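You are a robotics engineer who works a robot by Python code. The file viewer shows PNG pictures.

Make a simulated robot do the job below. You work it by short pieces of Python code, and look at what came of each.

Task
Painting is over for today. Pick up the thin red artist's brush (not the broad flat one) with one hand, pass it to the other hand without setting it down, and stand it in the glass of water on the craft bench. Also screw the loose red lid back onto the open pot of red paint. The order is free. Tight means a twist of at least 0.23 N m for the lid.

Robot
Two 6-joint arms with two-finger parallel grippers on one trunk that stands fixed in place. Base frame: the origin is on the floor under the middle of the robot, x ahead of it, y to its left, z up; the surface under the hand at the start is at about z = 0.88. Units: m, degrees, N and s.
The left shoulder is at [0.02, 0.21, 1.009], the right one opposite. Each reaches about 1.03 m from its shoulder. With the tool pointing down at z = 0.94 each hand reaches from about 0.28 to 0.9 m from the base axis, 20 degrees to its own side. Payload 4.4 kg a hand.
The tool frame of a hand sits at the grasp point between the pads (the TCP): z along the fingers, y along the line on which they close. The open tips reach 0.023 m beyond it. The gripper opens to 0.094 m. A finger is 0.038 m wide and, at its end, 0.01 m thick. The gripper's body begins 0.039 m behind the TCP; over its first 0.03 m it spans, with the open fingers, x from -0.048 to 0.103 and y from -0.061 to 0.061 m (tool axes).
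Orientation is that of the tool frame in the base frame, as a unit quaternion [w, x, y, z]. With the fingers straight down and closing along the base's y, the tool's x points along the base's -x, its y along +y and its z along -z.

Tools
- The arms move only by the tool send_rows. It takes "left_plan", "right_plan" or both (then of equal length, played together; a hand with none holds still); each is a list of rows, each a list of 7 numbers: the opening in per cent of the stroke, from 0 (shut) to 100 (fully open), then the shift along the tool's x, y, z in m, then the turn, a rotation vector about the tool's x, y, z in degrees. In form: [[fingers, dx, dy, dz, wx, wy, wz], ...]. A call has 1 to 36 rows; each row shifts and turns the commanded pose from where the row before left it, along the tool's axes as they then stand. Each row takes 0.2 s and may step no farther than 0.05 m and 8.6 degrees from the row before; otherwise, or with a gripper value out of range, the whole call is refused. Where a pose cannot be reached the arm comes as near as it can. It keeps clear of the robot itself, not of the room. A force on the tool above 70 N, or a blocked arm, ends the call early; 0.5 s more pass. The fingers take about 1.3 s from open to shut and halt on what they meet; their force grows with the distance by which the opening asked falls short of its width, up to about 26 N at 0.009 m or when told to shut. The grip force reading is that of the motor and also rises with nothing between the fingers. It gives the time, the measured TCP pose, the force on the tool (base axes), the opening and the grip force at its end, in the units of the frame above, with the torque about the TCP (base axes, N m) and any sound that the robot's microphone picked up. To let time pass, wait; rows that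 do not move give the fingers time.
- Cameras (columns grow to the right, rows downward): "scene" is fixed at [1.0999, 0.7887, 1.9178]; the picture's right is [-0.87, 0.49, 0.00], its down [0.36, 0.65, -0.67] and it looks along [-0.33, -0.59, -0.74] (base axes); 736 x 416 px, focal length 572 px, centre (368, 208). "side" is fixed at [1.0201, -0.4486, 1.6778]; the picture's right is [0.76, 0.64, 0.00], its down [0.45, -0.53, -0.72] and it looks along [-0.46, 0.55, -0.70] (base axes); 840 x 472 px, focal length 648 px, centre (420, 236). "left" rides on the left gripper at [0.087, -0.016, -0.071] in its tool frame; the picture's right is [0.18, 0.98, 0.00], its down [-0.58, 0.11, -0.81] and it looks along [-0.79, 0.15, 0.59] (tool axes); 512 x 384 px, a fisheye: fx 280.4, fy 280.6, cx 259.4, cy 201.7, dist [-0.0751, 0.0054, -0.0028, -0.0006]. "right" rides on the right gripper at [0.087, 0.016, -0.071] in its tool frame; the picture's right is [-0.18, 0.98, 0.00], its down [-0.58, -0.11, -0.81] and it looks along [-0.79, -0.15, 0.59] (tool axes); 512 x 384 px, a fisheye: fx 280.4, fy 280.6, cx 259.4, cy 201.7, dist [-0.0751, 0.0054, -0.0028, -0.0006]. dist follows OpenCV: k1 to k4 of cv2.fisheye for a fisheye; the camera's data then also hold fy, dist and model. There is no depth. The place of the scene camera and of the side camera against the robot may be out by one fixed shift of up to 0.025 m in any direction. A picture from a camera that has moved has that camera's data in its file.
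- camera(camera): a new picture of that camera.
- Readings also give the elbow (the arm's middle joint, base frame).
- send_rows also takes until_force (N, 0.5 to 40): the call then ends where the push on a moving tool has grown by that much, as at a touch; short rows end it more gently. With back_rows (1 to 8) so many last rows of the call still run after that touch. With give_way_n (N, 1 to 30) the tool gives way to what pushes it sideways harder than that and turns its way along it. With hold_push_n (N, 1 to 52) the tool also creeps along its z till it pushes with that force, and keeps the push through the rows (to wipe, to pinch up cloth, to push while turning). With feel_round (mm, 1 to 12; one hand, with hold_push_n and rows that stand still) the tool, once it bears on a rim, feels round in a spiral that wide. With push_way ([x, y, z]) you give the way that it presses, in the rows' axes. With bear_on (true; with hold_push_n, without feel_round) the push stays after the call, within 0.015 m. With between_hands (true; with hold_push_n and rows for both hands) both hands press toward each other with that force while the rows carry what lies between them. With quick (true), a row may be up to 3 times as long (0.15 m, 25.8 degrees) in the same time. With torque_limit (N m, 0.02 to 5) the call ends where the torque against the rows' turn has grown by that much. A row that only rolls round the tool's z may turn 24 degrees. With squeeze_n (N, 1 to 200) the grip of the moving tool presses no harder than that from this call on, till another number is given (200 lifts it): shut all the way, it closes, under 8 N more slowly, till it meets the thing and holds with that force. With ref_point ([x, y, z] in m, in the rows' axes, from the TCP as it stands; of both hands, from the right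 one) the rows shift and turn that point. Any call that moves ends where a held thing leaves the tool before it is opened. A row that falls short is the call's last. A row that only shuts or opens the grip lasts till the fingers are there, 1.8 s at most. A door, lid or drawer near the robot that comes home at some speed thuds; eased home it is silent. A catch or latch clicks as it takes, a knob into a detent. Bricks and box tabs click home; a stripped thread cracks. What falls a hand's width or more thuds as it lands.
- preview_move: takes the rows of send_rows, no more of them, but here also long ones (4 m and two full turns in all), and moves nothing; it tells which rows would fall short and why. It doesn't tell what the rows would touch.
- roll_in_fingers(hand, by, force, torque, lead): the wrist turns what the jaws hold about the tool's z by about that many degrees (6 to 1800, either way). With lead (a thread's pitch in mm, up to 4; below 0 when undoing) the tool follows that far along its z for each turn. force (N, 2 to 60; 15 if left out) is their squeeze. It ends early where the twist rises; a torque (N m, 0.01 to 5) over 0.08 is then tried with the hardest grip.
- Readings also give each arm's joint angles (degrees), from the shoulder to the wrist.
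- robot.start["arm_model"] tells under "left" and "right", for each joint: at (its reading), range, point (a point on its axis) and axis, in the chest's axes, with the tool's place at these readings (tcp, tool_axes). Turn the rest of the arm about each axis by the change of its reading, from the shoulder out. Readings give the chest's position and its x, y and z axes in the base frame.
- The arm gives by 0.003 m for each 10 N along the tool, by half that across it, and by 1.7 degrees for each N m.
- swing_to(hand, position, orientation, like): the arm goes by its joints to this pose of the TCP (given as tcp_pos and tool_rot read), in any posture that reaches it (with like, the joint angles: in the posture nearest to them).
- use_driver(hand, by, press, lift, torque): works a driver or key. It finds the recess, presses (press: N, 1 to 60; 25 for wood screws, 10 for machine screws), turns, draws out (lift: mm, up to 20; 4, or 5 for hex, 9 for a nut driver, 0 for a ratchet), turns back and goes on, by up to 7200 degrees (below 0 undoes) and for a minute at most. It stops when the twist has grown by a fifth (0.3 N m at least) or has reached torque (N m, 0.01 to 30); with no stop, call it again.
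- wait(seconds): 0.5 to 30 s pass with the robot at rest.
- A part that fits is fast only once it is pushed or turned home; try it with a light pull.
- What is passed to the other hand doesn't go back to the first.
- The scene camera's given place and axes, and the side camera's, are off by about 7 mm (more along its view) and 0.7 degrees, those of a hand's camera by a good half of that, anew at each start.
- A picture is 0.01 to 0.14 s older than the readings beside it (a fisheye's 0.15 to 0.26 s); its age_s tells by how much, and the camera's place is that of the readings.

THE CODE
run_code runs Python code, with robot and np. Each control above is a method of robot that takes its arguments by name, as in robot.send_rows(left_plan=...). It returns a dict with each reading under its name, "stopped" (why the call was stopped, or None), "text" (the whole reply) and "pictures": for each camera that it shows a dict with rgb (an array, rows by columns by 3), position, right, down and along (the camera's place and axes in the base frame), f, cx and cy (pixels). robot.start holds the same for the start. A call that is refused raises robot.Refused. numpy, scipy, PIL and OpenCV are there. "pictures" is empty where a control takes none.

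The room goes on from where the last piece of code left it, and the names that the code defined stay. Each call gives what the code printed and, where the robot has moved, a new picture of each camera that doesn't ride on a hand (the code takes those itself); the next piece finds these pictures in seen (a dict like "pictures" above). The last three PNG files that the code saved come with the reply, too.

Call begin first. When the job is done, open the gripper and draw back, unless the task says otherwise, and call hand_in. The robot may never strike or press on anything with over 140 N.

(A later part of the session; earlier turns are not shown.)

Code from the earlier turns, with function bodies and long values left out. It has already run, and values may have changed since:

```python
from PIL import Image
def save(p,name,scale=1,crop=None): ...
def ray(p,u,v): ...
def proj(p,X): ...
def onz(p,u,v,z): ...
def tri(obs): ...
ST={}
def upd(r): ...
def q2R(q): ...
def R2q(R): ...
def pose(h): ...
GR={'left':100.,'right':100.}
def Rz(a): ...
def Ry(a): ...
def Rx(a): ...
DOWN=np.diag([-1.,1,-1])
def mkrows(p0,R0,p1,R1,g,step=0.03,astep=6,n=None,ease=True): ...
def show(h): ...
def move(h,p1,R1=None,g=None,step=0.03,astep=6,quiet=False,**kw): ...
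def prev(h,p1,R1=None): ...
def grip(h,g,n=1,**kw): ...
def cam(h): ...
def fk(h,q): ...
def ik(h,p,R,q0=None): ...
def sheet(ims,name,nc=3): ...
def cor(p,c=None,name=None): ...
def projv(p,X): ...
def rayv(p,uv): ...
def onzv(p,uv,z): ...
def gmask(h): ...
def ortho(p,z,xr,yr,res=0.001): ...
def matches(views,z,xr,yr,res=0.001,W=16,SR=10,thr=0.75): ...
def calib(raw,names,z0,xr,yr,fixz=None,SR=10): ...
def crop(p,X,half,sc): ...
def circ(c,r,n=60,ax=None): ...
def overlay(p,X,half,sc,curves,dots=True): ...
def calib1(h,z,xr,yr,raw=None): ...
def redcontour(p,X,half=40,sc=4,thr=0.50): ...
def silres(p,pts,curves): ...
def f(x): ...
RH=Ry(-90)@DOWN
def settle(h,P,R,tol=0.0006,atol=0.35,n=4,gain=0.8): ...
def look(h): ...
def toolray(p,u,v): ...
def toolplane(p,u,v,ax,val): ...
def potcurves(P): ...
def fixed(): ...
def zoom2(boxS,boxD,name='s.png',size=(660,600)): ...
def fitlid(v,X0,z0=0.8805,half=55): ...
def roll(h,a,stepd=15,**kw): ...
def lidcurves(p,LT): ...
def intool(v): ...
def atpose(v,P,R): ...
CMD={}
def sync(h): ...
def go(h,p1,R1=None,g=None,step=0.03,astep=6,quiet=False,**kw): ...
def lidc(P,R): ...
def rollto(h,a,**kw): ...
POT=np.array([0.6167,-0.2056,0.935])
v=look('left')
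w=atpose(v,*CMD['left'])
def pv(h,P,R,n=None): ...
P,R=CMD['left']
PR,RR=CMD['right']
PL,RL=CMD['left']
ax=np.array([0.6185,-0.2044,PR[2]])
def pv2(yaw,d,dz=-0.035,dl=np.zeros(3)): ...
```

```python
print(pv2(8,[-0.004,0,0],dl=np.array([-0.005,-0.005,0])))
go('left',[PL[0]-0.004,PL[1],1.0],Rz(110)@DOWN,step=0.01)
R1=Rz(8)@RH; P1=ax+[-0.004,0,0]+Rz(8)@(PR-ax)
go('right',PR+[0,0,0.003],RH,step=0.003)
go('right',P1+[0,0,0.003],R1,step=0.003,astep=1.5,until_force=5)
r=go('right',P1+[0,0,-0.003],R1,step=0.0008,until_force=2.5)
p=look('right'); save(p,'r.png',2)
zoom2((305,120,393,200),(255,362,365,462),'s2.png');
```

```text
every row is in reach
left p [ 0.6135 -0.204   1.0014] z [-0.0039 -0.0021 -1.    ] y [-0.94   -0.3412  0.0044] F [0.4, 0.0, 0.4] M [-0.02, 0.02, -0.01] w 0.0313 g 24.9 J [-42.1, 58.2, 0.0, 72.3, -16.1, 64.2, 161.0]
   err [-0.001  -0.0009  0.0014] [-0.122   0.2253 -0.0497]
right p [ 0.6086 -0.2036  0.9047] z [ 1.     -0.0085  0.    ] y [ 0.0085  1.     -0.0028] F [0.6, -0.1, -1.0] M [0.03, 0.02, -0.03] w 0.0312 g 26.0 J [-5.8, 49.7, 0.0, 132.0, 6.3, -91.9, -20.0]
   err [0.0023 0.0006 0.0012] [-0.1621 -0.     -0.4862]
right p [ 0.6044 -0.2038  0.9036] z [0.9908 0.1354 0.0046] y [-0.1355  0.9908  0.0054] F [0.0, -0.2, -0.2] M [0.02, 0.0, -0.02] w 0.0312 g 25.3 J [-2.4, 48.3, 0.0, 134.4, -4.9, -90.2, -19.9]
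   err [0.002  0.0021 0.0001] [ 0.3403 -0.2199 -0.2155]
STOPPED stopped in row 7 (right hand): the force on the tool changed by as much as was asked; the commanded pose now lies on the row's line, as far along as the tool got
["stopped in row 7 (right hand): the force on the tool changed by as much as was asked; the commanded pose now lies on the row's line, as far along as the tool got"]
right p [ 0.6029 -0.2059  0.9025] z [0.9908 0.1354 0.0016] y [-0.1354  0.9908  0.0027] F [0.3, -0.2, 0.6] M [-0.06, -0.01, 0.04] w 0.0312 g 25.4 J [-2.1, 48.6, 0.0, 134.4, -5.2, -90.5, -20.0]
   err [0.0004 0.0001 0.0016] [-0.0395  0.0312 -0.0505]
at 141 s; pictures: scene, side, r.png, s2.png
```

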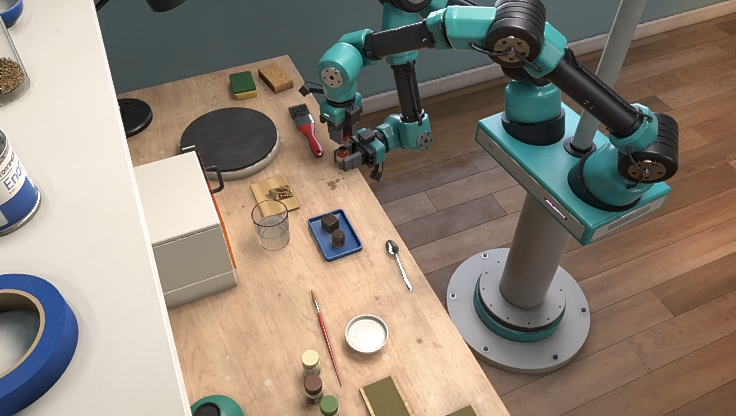

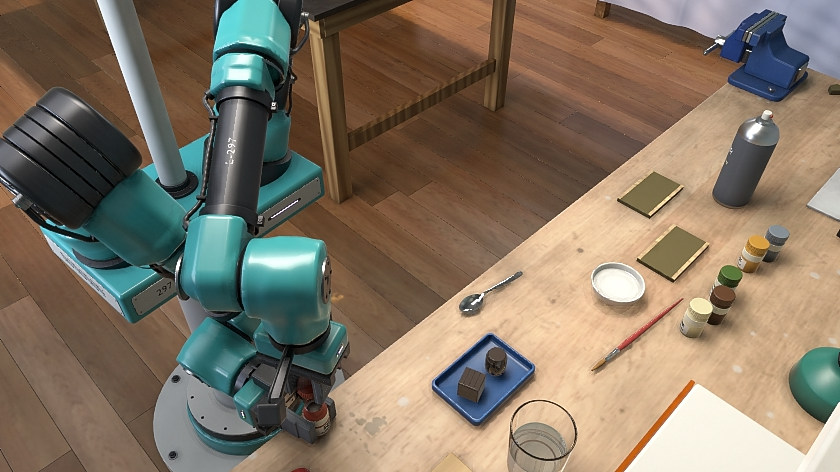

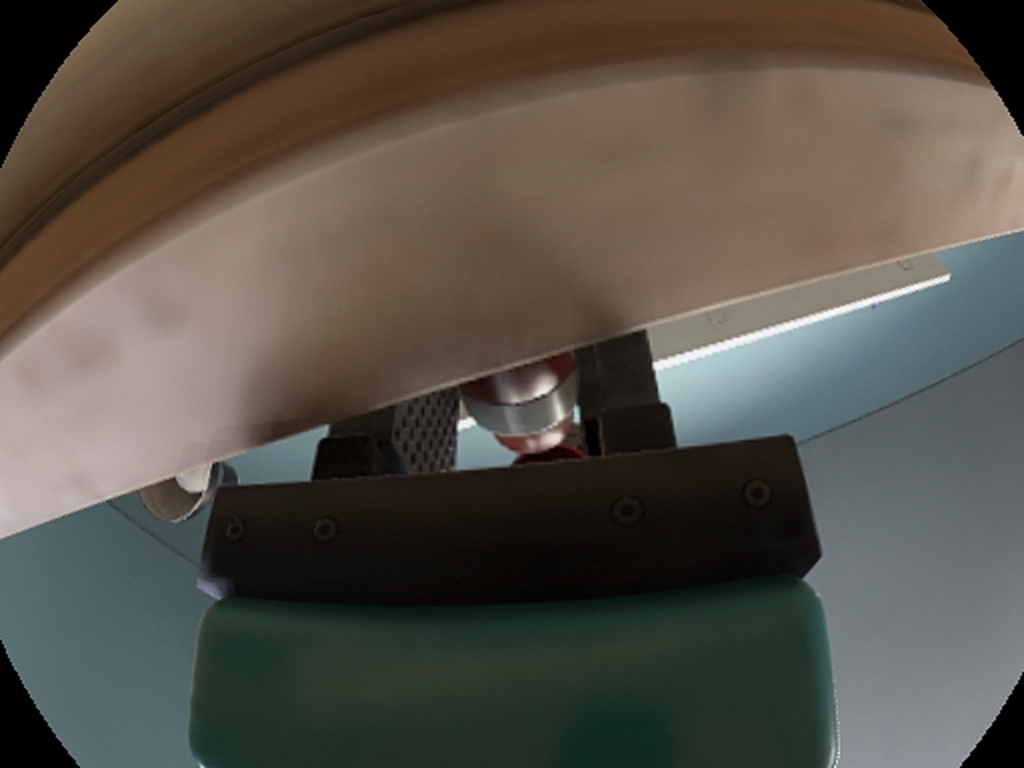

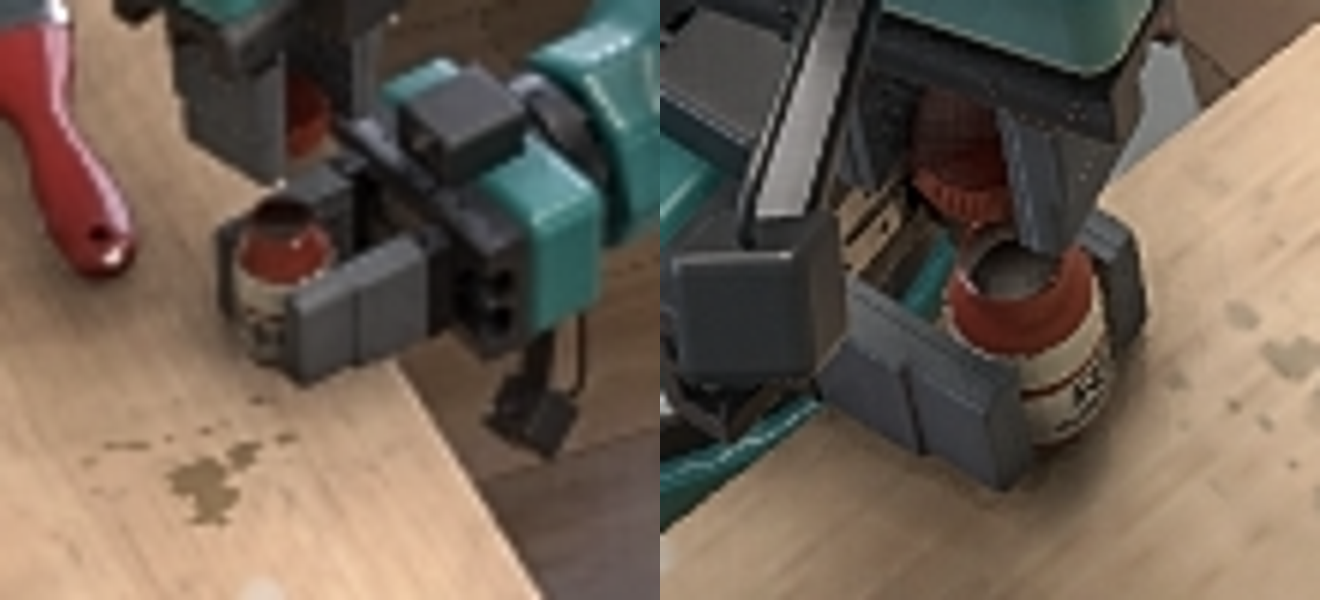

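```python
POT=np.array([CMD['left'][0][0],CMD['left'][0][1],0.935])
PV=[]
for a in (270,-90,-90,-90):
    rollto('left',a,stepd=12); v=look('left'); v['cmd']=CMD['left']; PV.append(v)
show('left'); print(POT)
ims=[];OFF=[]
for v in PV:
    w=atpose(v,*v['cmd']); ims.append(overlay(w,POT,36,9,[circ(POT,0.012,30)])); OFF.append(crop(w,POT,36,9)[1])
sheet(ims,'s.png',2); print(OFF, (proj(w,POT)-OFF[-1]+.5)*9-.5)
```

```text
left p [ 0.6138 -0.204   1.0014] z [-0.0039 -0.0021 -1.    ] y [-0.9409 -0.3386  0.0044] F [0.2, -0.8, 0.1] M [0.0, 0.0, -0.02] w 0.0313 g 25.5 J [-42.1, 58.2, 0.0, 72.2, -16.1, 64.3, 160.9]
[ 0.6145 -0.2031  0.935 ]
[(223, 63), (223, 63), (223, 63), (223, 63)] [327.8664 326.004 ]
at 153 s; pictures: scene, side, s.png
```

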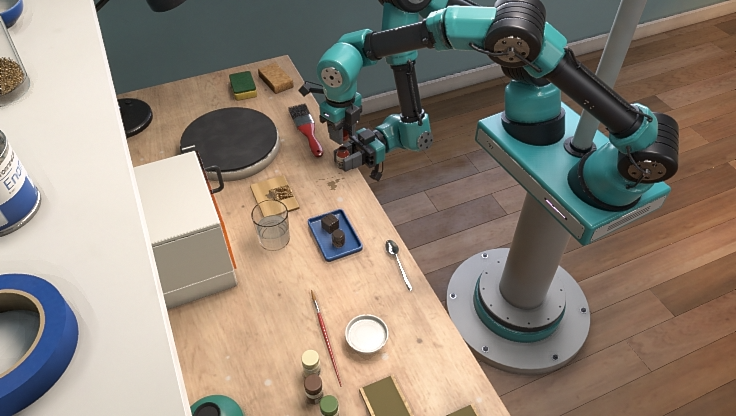

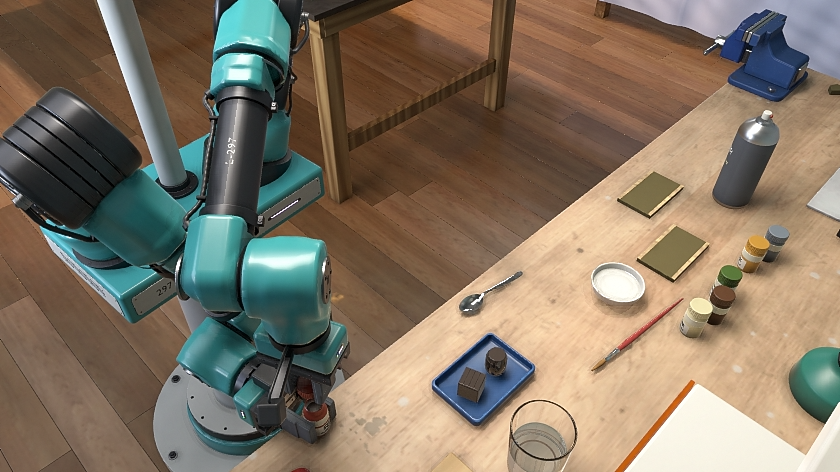

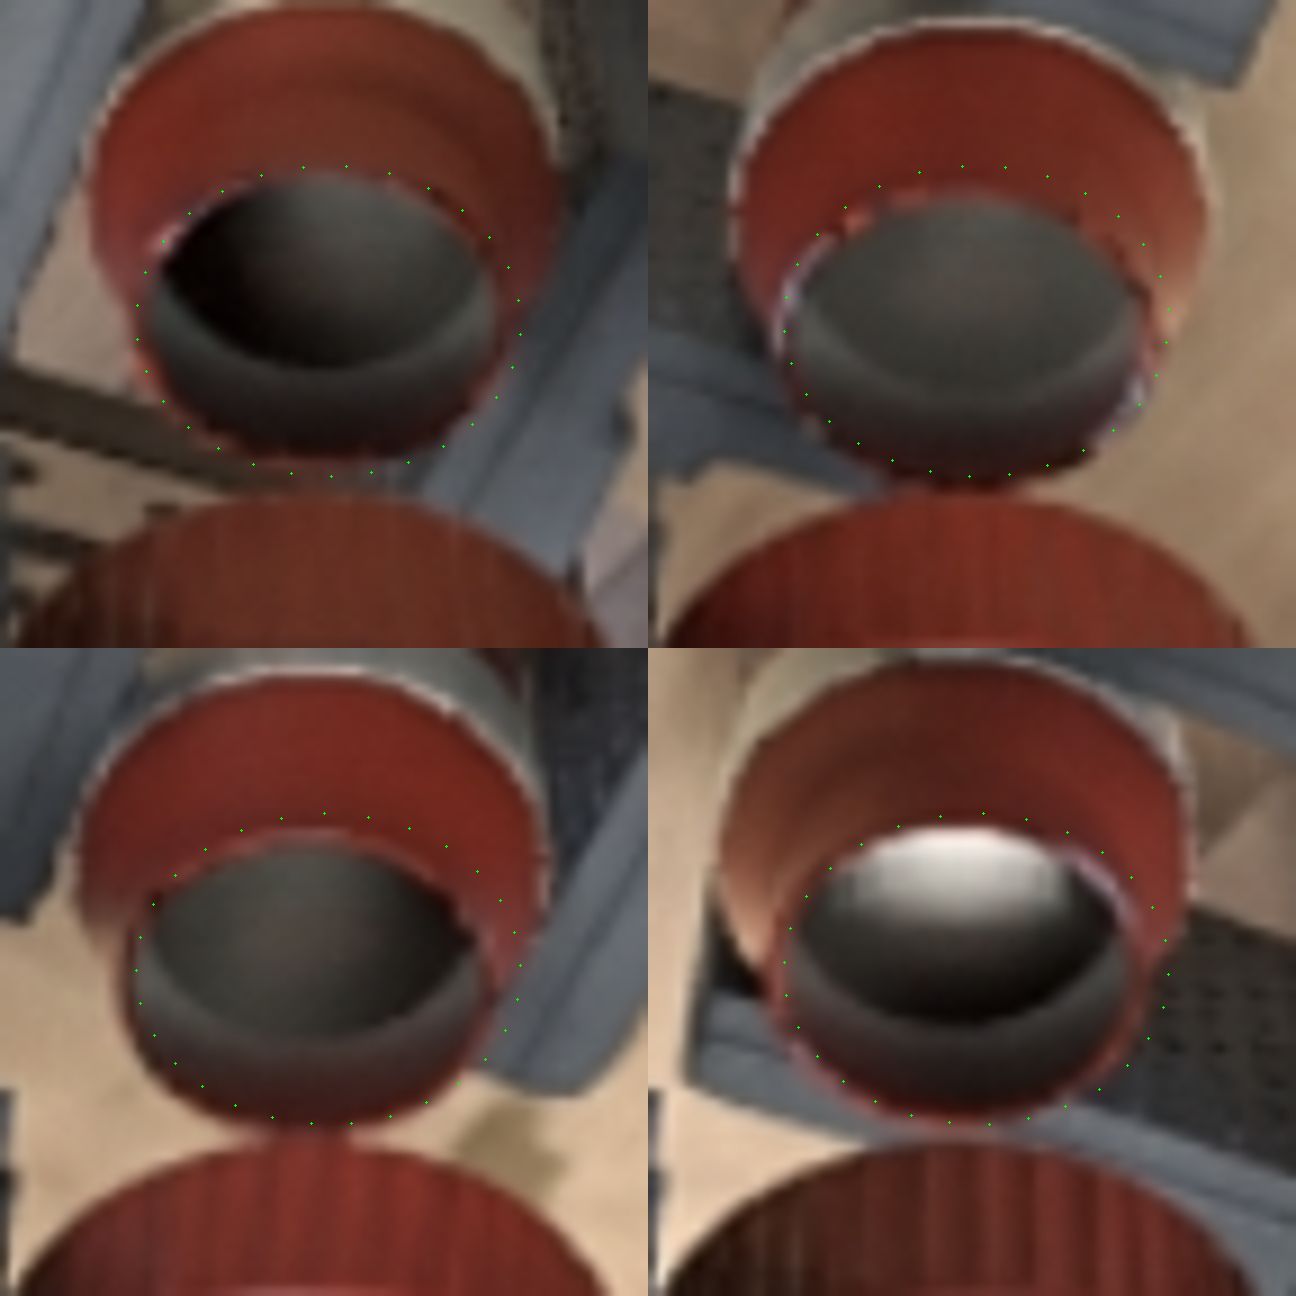

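```python
POT=np.array([0.6151,-0.2034,0.935])
go('left',[POT[0],POT[1],0.965],None,step=0.008,until_force=5)
v=look('left'); w=atpose(v,*CMD['left'])
i1=overlay(w,POT+[0,0,0.003],60,6,[circ(POT,0.012,30)]+lidc(*CMD['left'])+[circ(POT-[0,0,0.0135],0.016,40)])
r=go('left',[POT[0],POT[1],0.947],None,step=0.001,until_force=3)
r=upd(robot.wait(seconds=0.6)); print(r['left_mean force'],r['right_mean force'],CMD['left'][0])
v=look('left'); w=atpose(v,*CMD['left'])
i2=overlay(w,POT+[0,0,0.003],60,6,[circ(POT-[0,0,0.0135],0.016,40)])
sheet([i1,i2],'s.png',2)
p=look('right'); save(p,'r.png',6,(200,150,330,250))
zoom2((305,120,393,200),(255,362,365,462),'s2.png');
```

```text
left p [ 0.6158 -0.2033  0.9643] z [-0.0039 -0.0021 -1.    ] y [-0.9409 -0.3386  0.0044] F [0.7, -0.2, 1.0] M [-0.01, -0.03, -0.03] w 0.0313 g 25.0 J [-41.3, 60.0, 0.0, 74.2, -16.9, 60.5, 161.3]
   err [ 0.0007  0.0001 -0.0007] [-0.122   0.2253 -0.2094]
STOPPED stopped in row 14 (left hand): the force on the tool changed by as much as was asked; the commanded pose now lies on the row's line, as far along as the tool got
["stopped in row 14 (left hand): the force on the tool changed by as much as was asked; the commanded pose now lies on the row's line, as far along as the tool got"]
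left p [ 0.6134 -0.203   0.9552] z [-0.0039 -0.0021 -1.    ] y [-0.9415 -0.337   0.0044] F [-0.6, 0.8, 0.6] M [-0.01, -0.01, 0.01] w 0.0313 g 25.3 J [-41.1, 60.4, 0.0, 75.0, -17.2, 59.4, 161.6]
   err [ 0.      0.0004 -0.0005] [ 0.0704 -0.0435  0.0198]
[0.25, 0.65, 0.53] [0.09, -1.16, 0.29] [ 0.6134 -0.2034  0.9557]
at 159 s; pictures: scene, side, s.png, r.png, s2.png
```

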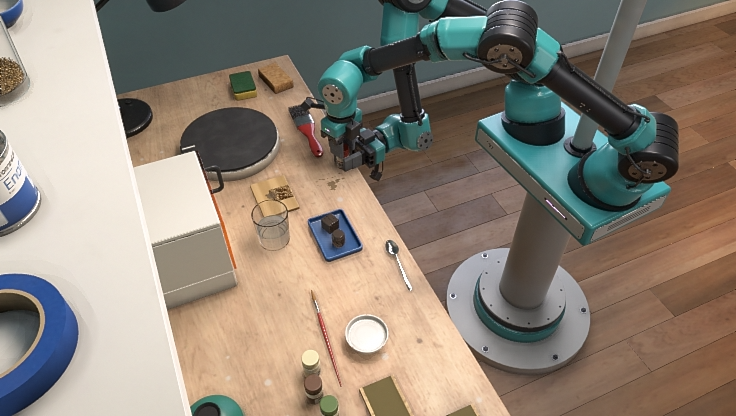

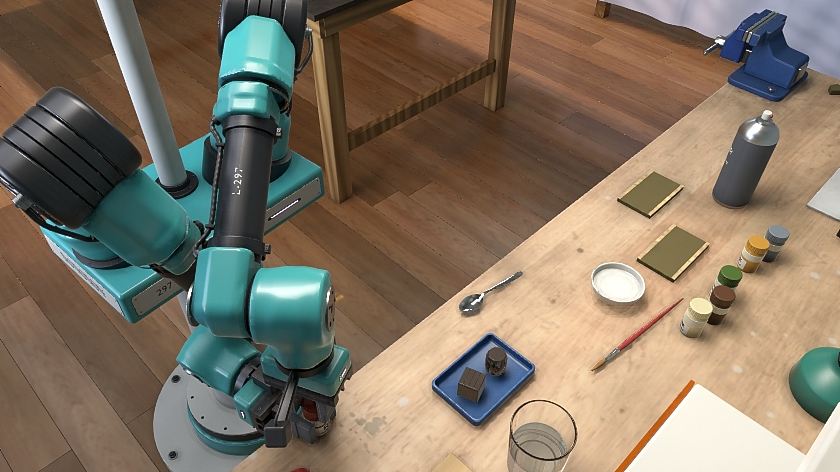

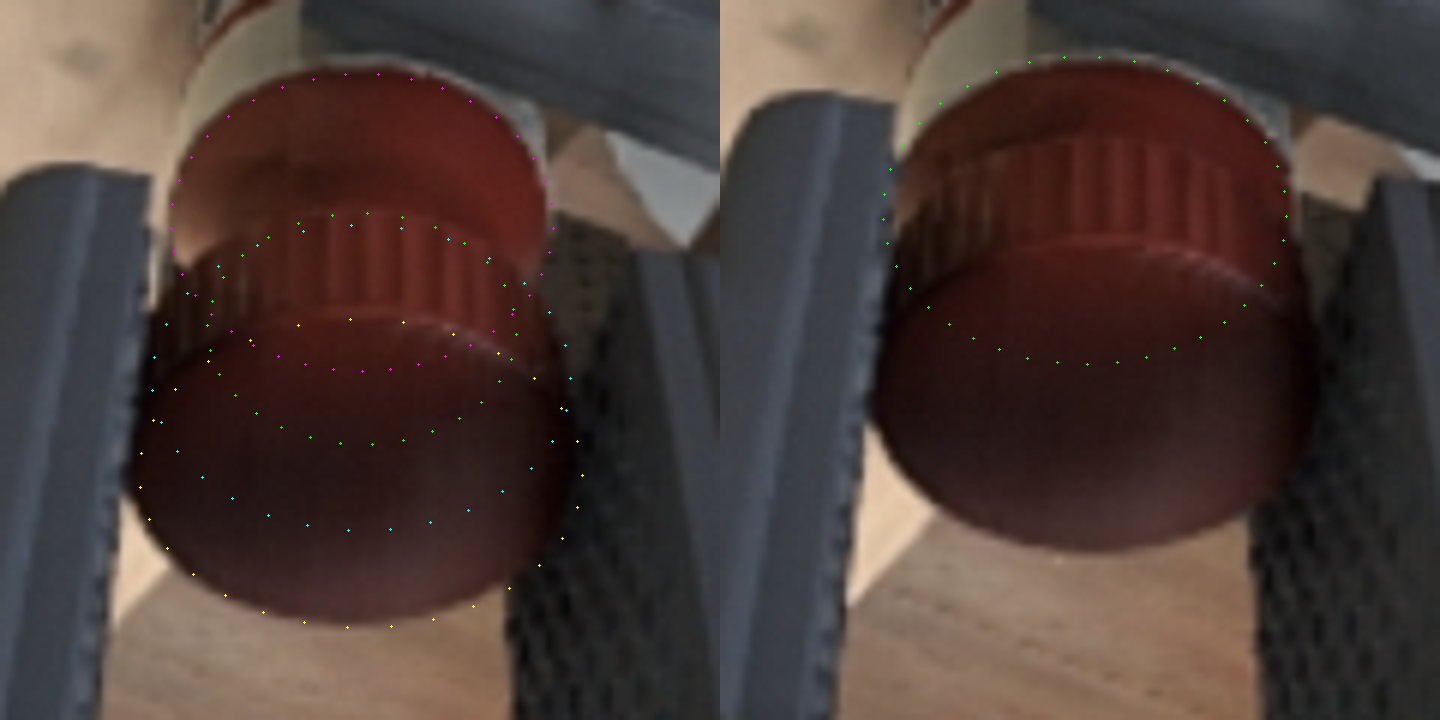

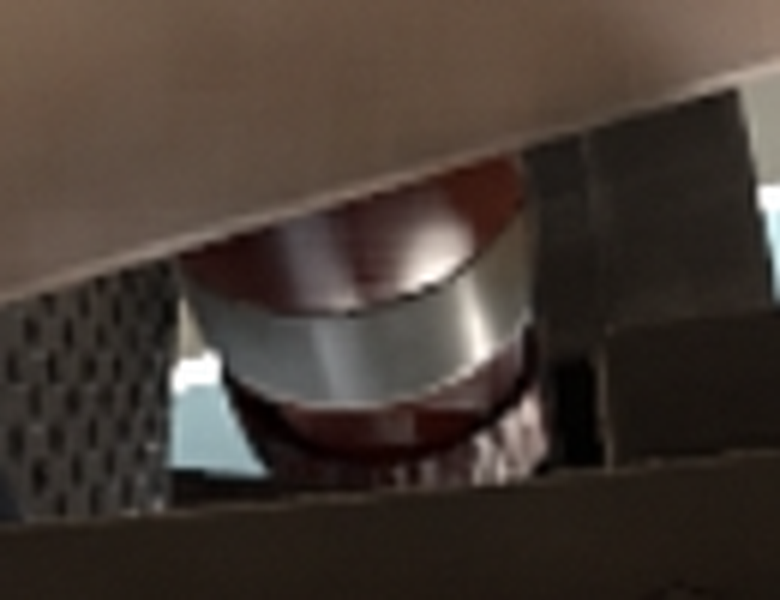

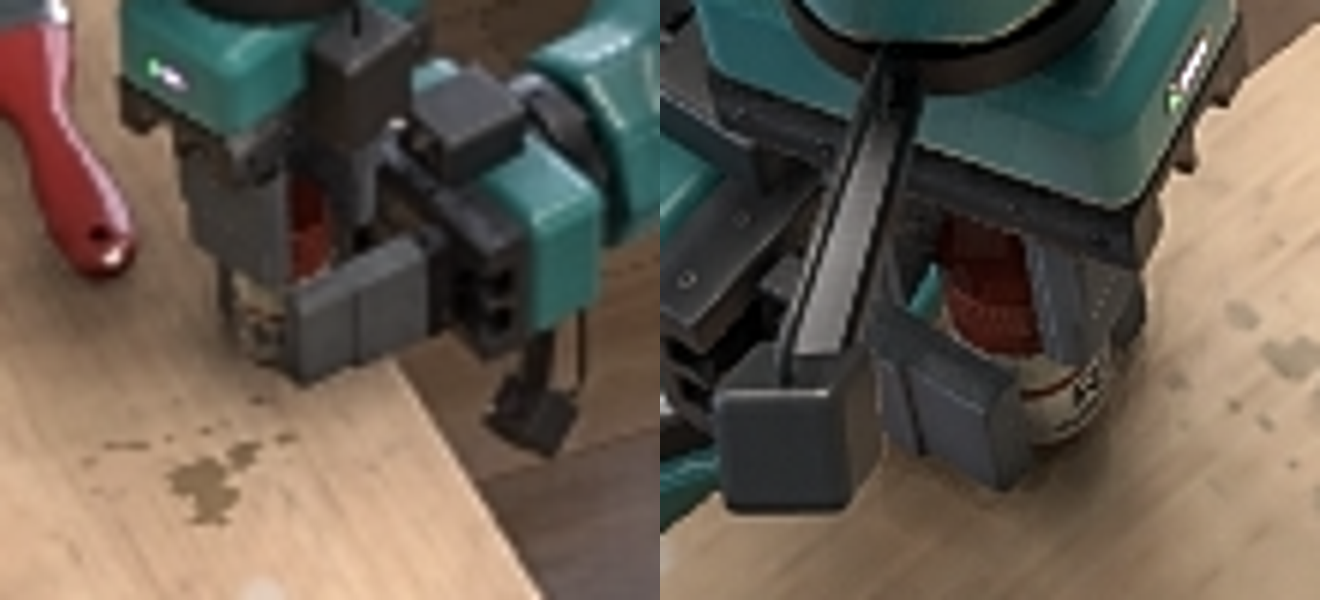

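```python
TURN=0
def yawof(h):
    return ST[h+'_joint angles'][6]
def screw(deg,per,lim,push=5):
    n=int(round(deg/per))
    r=upd(robot.send_rows(left_plan=[[0,0,0,0,0,0,per]]*n,hold_push_n=push,torque_limit=lim))
    ex=[l for l in r['text'].split('\n') if not l.startswith(('left_','right_','chest','time_s'))]
    print(ex); print('  J7',yawof('left'),'p',ST['left_tcp_pos'],'F',ST['left_contact_force'],'M',ST['left_moment'],'RF',ST['right_contact_force'],'RM',ST['right_moment'],'w',ST['left_gripper_width'])
    return r
for i in range(4):
    r=screw(60,6,0.15)
    if r['stopped']: break
v=look('left'); save(v,'l.png',5,(170,60,350,200))
p=look('right'); save(p,'r.png',6,(200,150,330,250))
zoom2((305,120,393,200),(255,362,365,462),'s2.png');
```

```text
["left joints allow a turn about the tool's z of: [270.0, -70.0]"]
  J7 101.8 p [0.6152, -0.2041, 0.9542] F [-0.5, 1.0, 7.2] M [0.1, 0.01, 0.04] RF [-0.1, -1.2, -1.1] RM [-0.07, 0.03, -0.04] w 0.0313
["left joints allow a turn about the tool's z of: [210.0, -130.0]"]
  J7 42.1 p [0.6145, -0.2038, 0.9534] F [1.9, -2.5, 6.3] M [0.06, -0.05, 0.04] RF [-1.0, 2.0, -0.2] RM [-0.14, -0.03, 0.01] w 0.0313
["left joints allow a turn about the tool's z of: [150.0, -190.0]"]
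  J7 -17.8 p [0.6139, -0.2039, 0.9536] F [0.4, -3.9, 4.2] M [-0.02, -0.03, 0.05] RF [-1.0, 2.6, 0.2] RM [-0.19, 0.09, 0.0] w 0.0313
["left joints allow a turn about the tool's z of: [90.0, -250.0]"]
  J7 -78.0 p [0.6142, -0.2037, 0.9526] F [-1.8, -3.6, 4.0] M [-0.01, 0.0, 0.03] RF [0.7, 1.3, -0.4] RM [-0.09, 0.1, -0.01] w 0.0313
at 169 s; pictures: scene, side, l.png, r.png, s2.png
```

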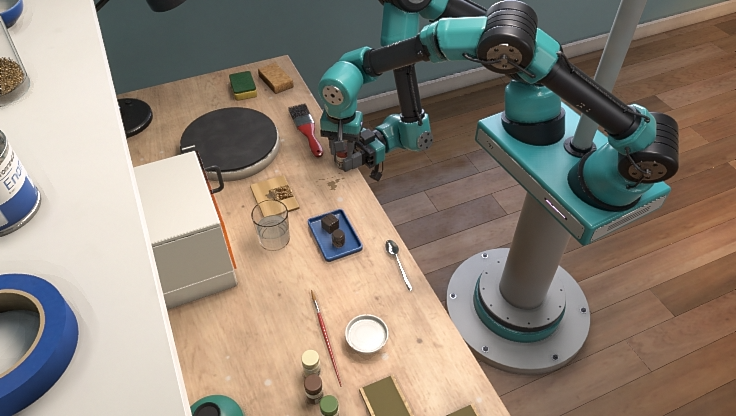

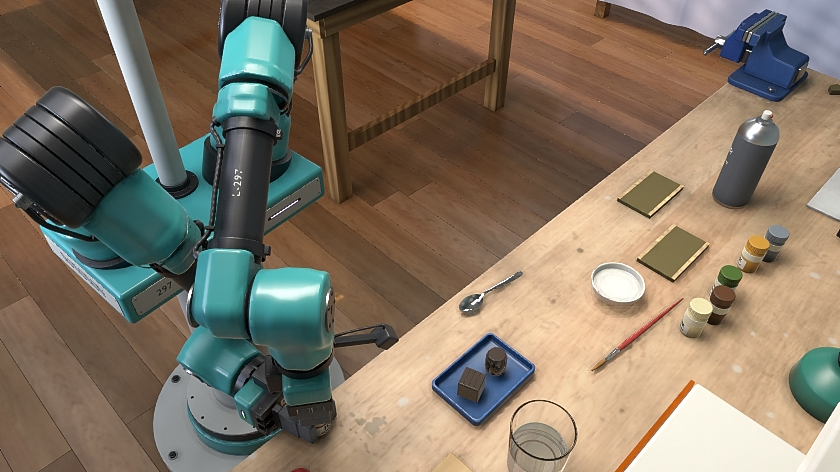

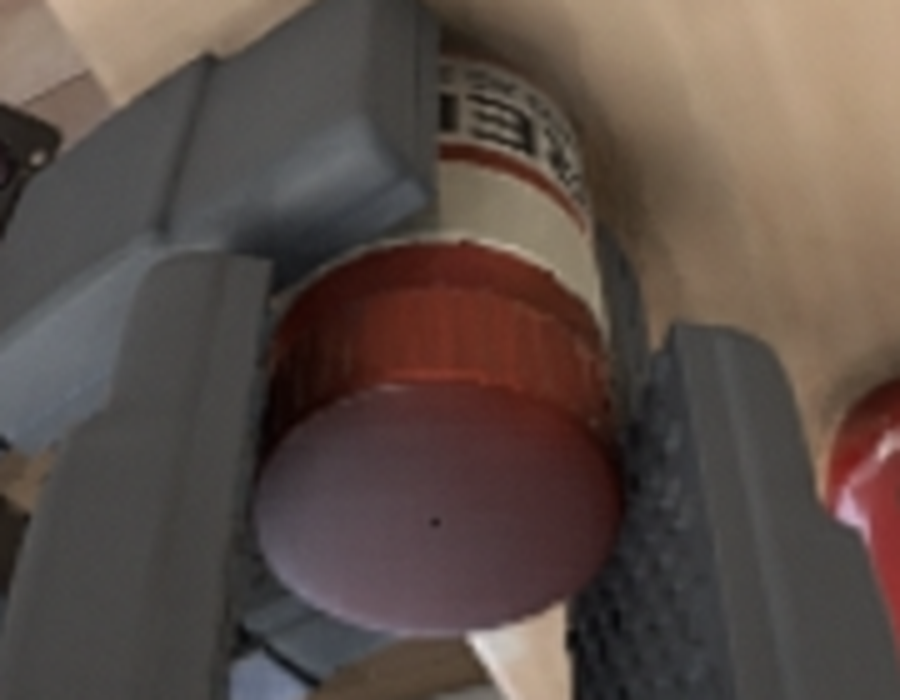

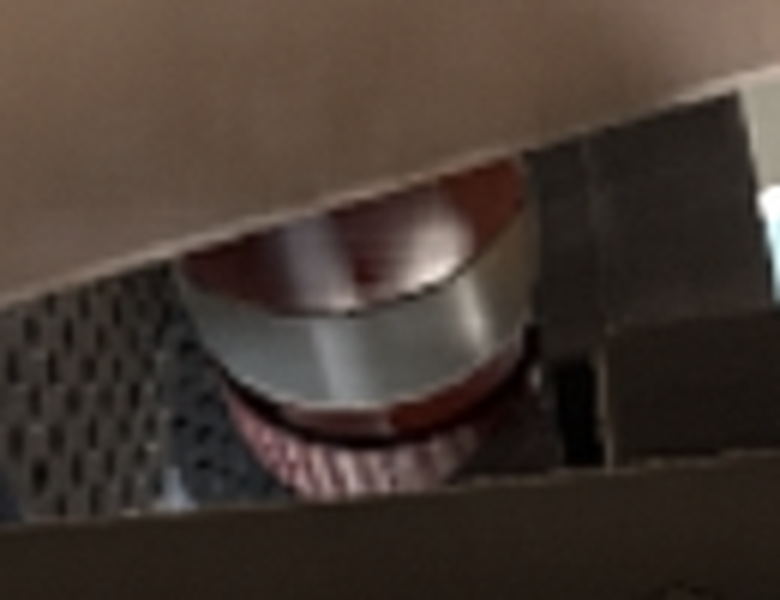

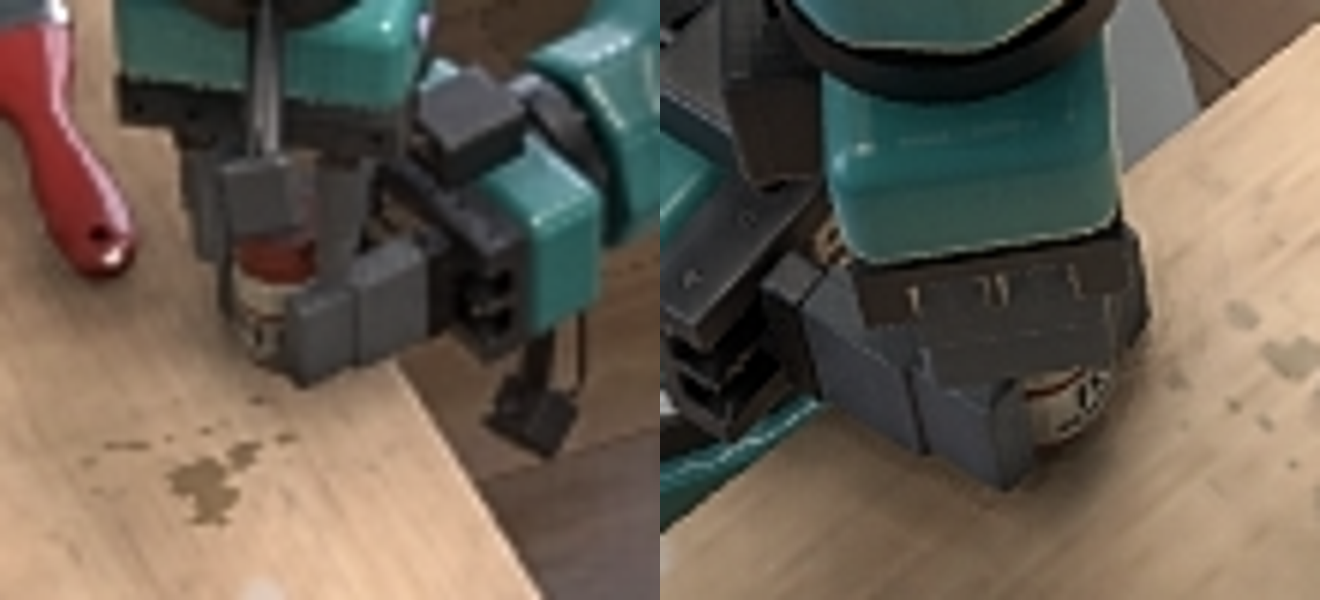

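```python
for i in range(2):
    r=screw(42,3,0.15)
    if r['stopped']: break
v=look('left'); save(v,'l.png',5,(170,60,350,200))
p=look('right'); save(p,'r.png',6,(200,150,330,250))
```

```text
["left joints allow a turn about the tool's z of: [80.0, -260.0]", 'stopped in row 5 (left hand): the torque grew by the amount asked; the commanded pose is now the measured one']
  J7 -90.0 p [0.6141, -0.2036, 0.9525] F [-0.3, 0.1, 0.5] M [0.04, 0.04, -0.02] RF [-0.1, 0.0, 0.4] RM [-0.05, -0.02, 0.0] w 0.0313
at 170 s; pictures: scene, side, l.png, r.png
```

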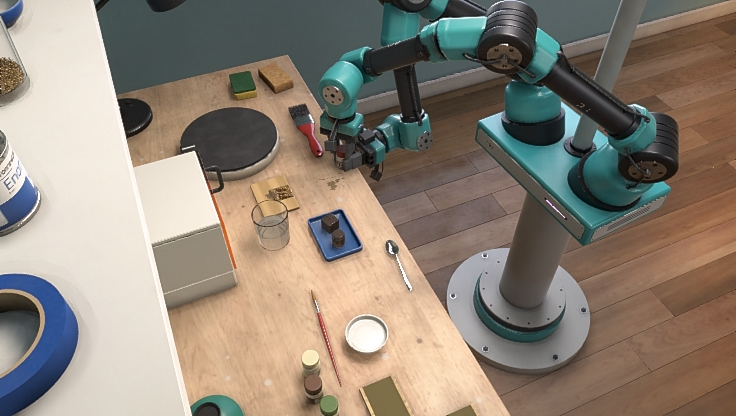

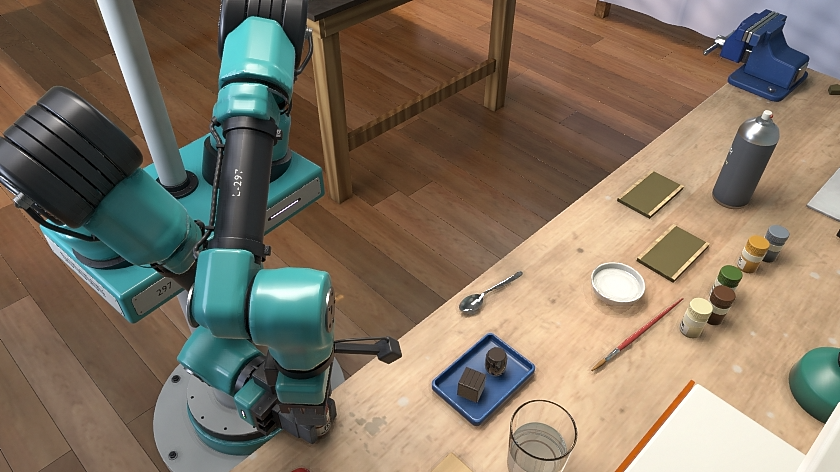

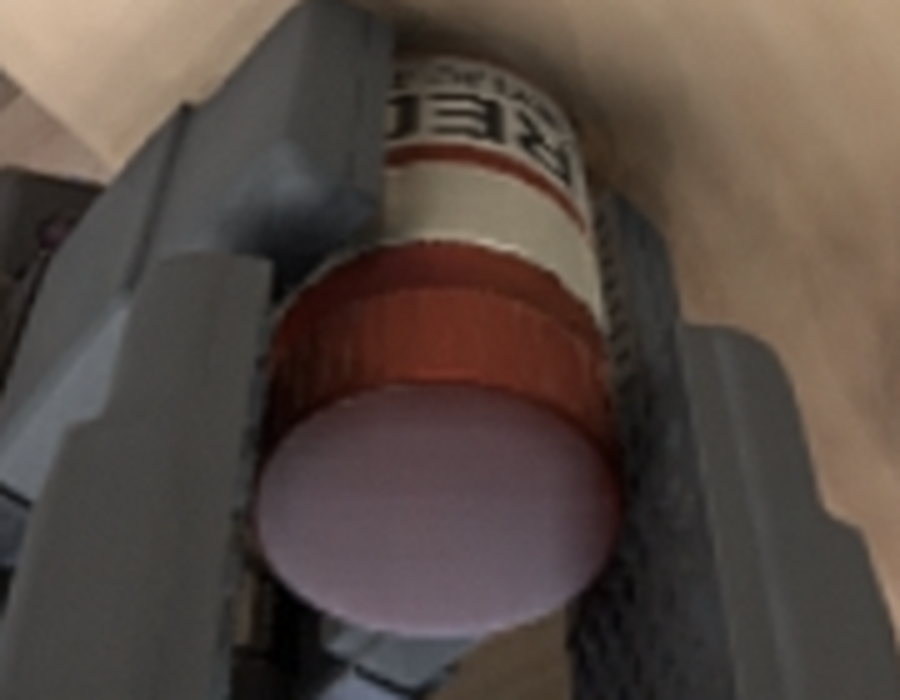

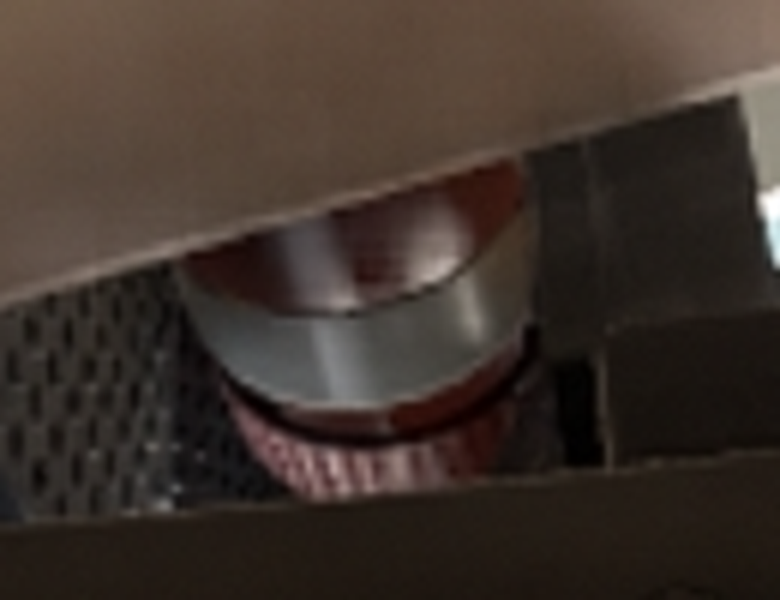

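```python
def meanM(n=8):
    L=[];Rr=[];F=[]
    for i in range(n):
        r=upd(robot.wait(seconds=0.5)); L.append(r['left_moment']); Rr.append(r['right_moment']); F.append(r['left_mean force'])
    return np.mean(L,0),np.mean(Rr,0),np.mean(F,0)
print(meanM(4))
LOG=[]
for i in range(14):
    r=upd(robot.send_rows(left_plan=[[0,0,0,0,0,0,1.0],[0,0,0,0,0,0,0]]))
    ex=[l for l in r['text'].split('\n') if not l.startswith(('left','right','chest','time_s'))]
    m0=r['left_moment'][2]
    L,Rr,F=meanM(4); print(i,yawof('left'),m0,L,Rr,F,ex); LOG.append(L[2])
    if L[2]>0.29 or r['stopped']: break
v=look('left'); save(v,'l.png',5,(170,60,350,200))
```

```text
(array([ 0.01  ,  0.0075, -0.0125]), array([-0.03  ,  0.0025,  0.0075]), array([-0.0275, -0.2275,  0.29  ]))
0 -90.6 0.17 [0.0225 0.0025 0.185 ] [ 0.    -0.015 -0.175] [-0.0125 -0.225  -0.095 ] []
1 -91.8 0.28 [ 0.0075 -0.005   0.2175] [-0.005   0.0175 -0.2125] [-0.1725 -0.12    0.0275] []
2 -92.8 0.21 [0.0075 0.005  0.2375] [ 0.01   -0.02   -0.2125] [-0.0025 -0.21   -0.1375] []
3 -93.8 0.25 [ 0.0025 -0.0125  0.23  ] [ 0.    -0.015 -0.225] [-0.215  -0.0075 -0.185 ] []
4 -94.8 0.27 [-0.0075 -0.0125  0.265 ] [ 0.     -0.0225 -0.26  ] [ 0.0175  0.0275 -0.01  ] []
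5 -95.9 0.3 [0.0025 0.0075 0.2625] [ 0.01   -0.005  -0.2575] [-0.3175 -0.135  -0.1425] []
6 -96.7 0.31 [0.0125 0.005  0.2975] [-0.01   -0.0125 -0.3175] [-0.075   0.07    0.0075] []
at 190 s; pictures: scene, side, l.png
```

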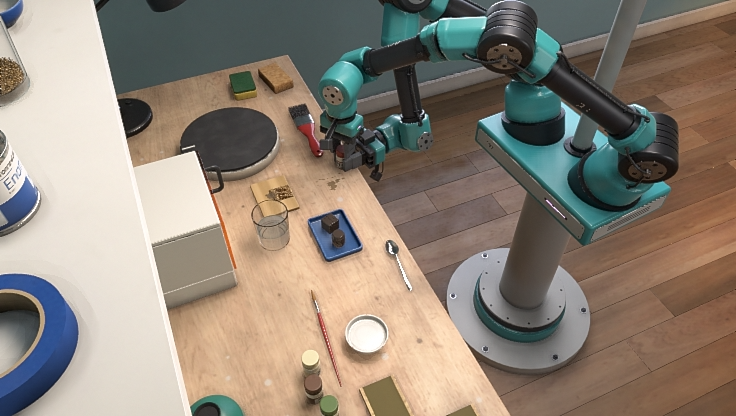

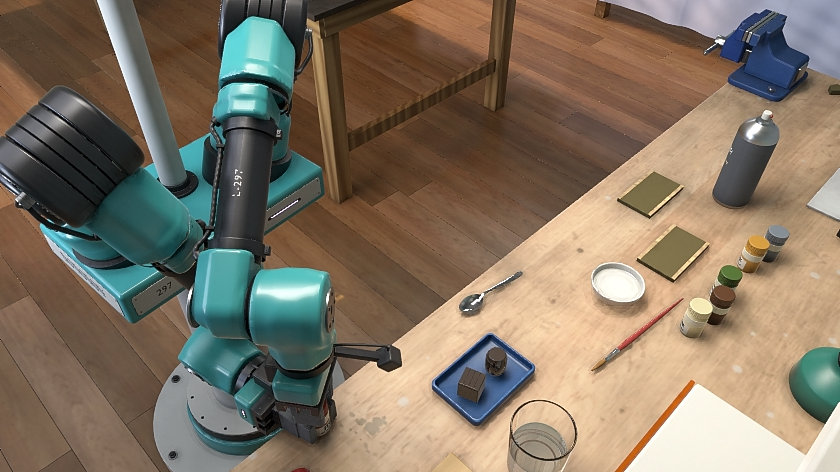

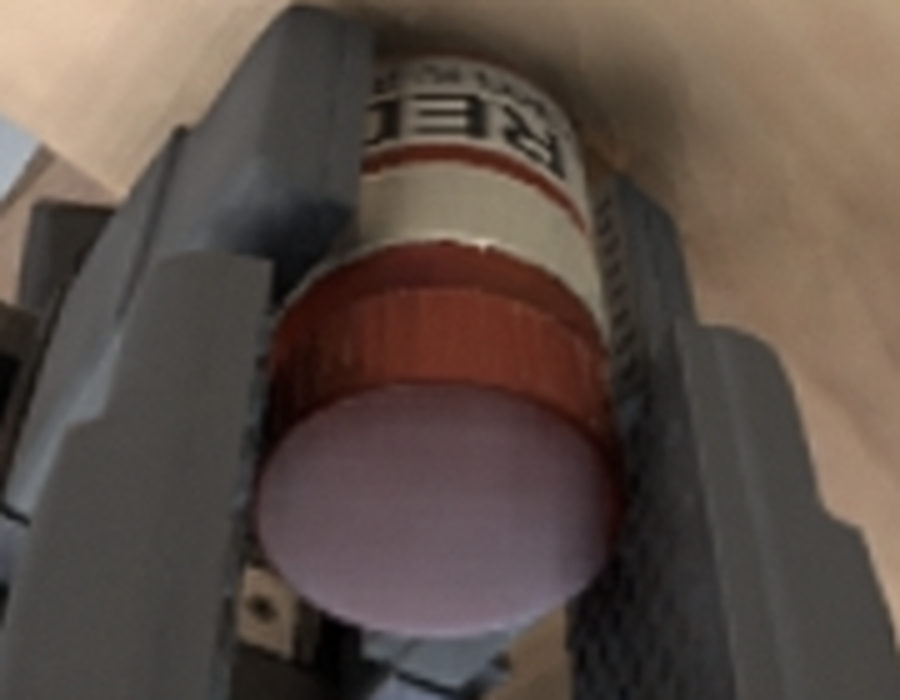

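```python
r=upd(robot.send_rows(left_plan=[[0,0,0,0,0,0,1.2],[0,0,0,0,0,0,0]])); print([l for l in r['text'].split('\n') if not l.startswith(('left','right','chest','time_s'))])
print(meanM(8))
grip('left',50,n=2); print(meanM(2))
sync('left'); P,R=CMD['left']
go('left',P+[0,0,0.05],None,step=0.01,until_force=6)
v=look('left'); save(v,'l.png',5,(170,10,350,170))
p=look('right'); save(p,'r.png',6,(200,150,330,250))
zoom2((305,120,393,200),(255,362,365,462),'s2.png');
```

```text
[]
(array([ 0.0025, -0.01  ,  0.2988]), array([-0.005, -0.01 , -0.3  ]), array([ 0.035 , -0.1313, -0.005 ]))
left p [ 0.6141 -0.2036  0.9524] z [-0.0009 -0.0044 -1.    ] y [ 0.4986 -0.8668  0.0033] F [0.3, -0.2, -0.2] M [0.02, -0.02, 0.01] w 0.0473 g 0.1 J [-41.1, 60.5, 0.0, 75.3, -17.3, 58.7, -98.1]
(array([0.005, 0.005, 0.   ]), array([ 0.025, -0.04 , -0.005]), array([-0.15,  0.06,  0.1 ]))
left p [ 0.615  -0.2029  1.0031] z [-0.0009 -0.0044 -1.    ] y [ 0.4986 -0.8668  0.0033] F [0.6, -0.6, -0.4] M [0.05, 0.0, -0.04] w 0.0473 g 0.0 J [-42.1, 58.0, 0.0, 72.4, -16.2, 64.1, -99.0]
   err [0.0011 0.0019 0.0012] [0.0236 0.0191 0.0255]
at 199 s; pictures: scene, side, l.png, r.png, s2.png
```

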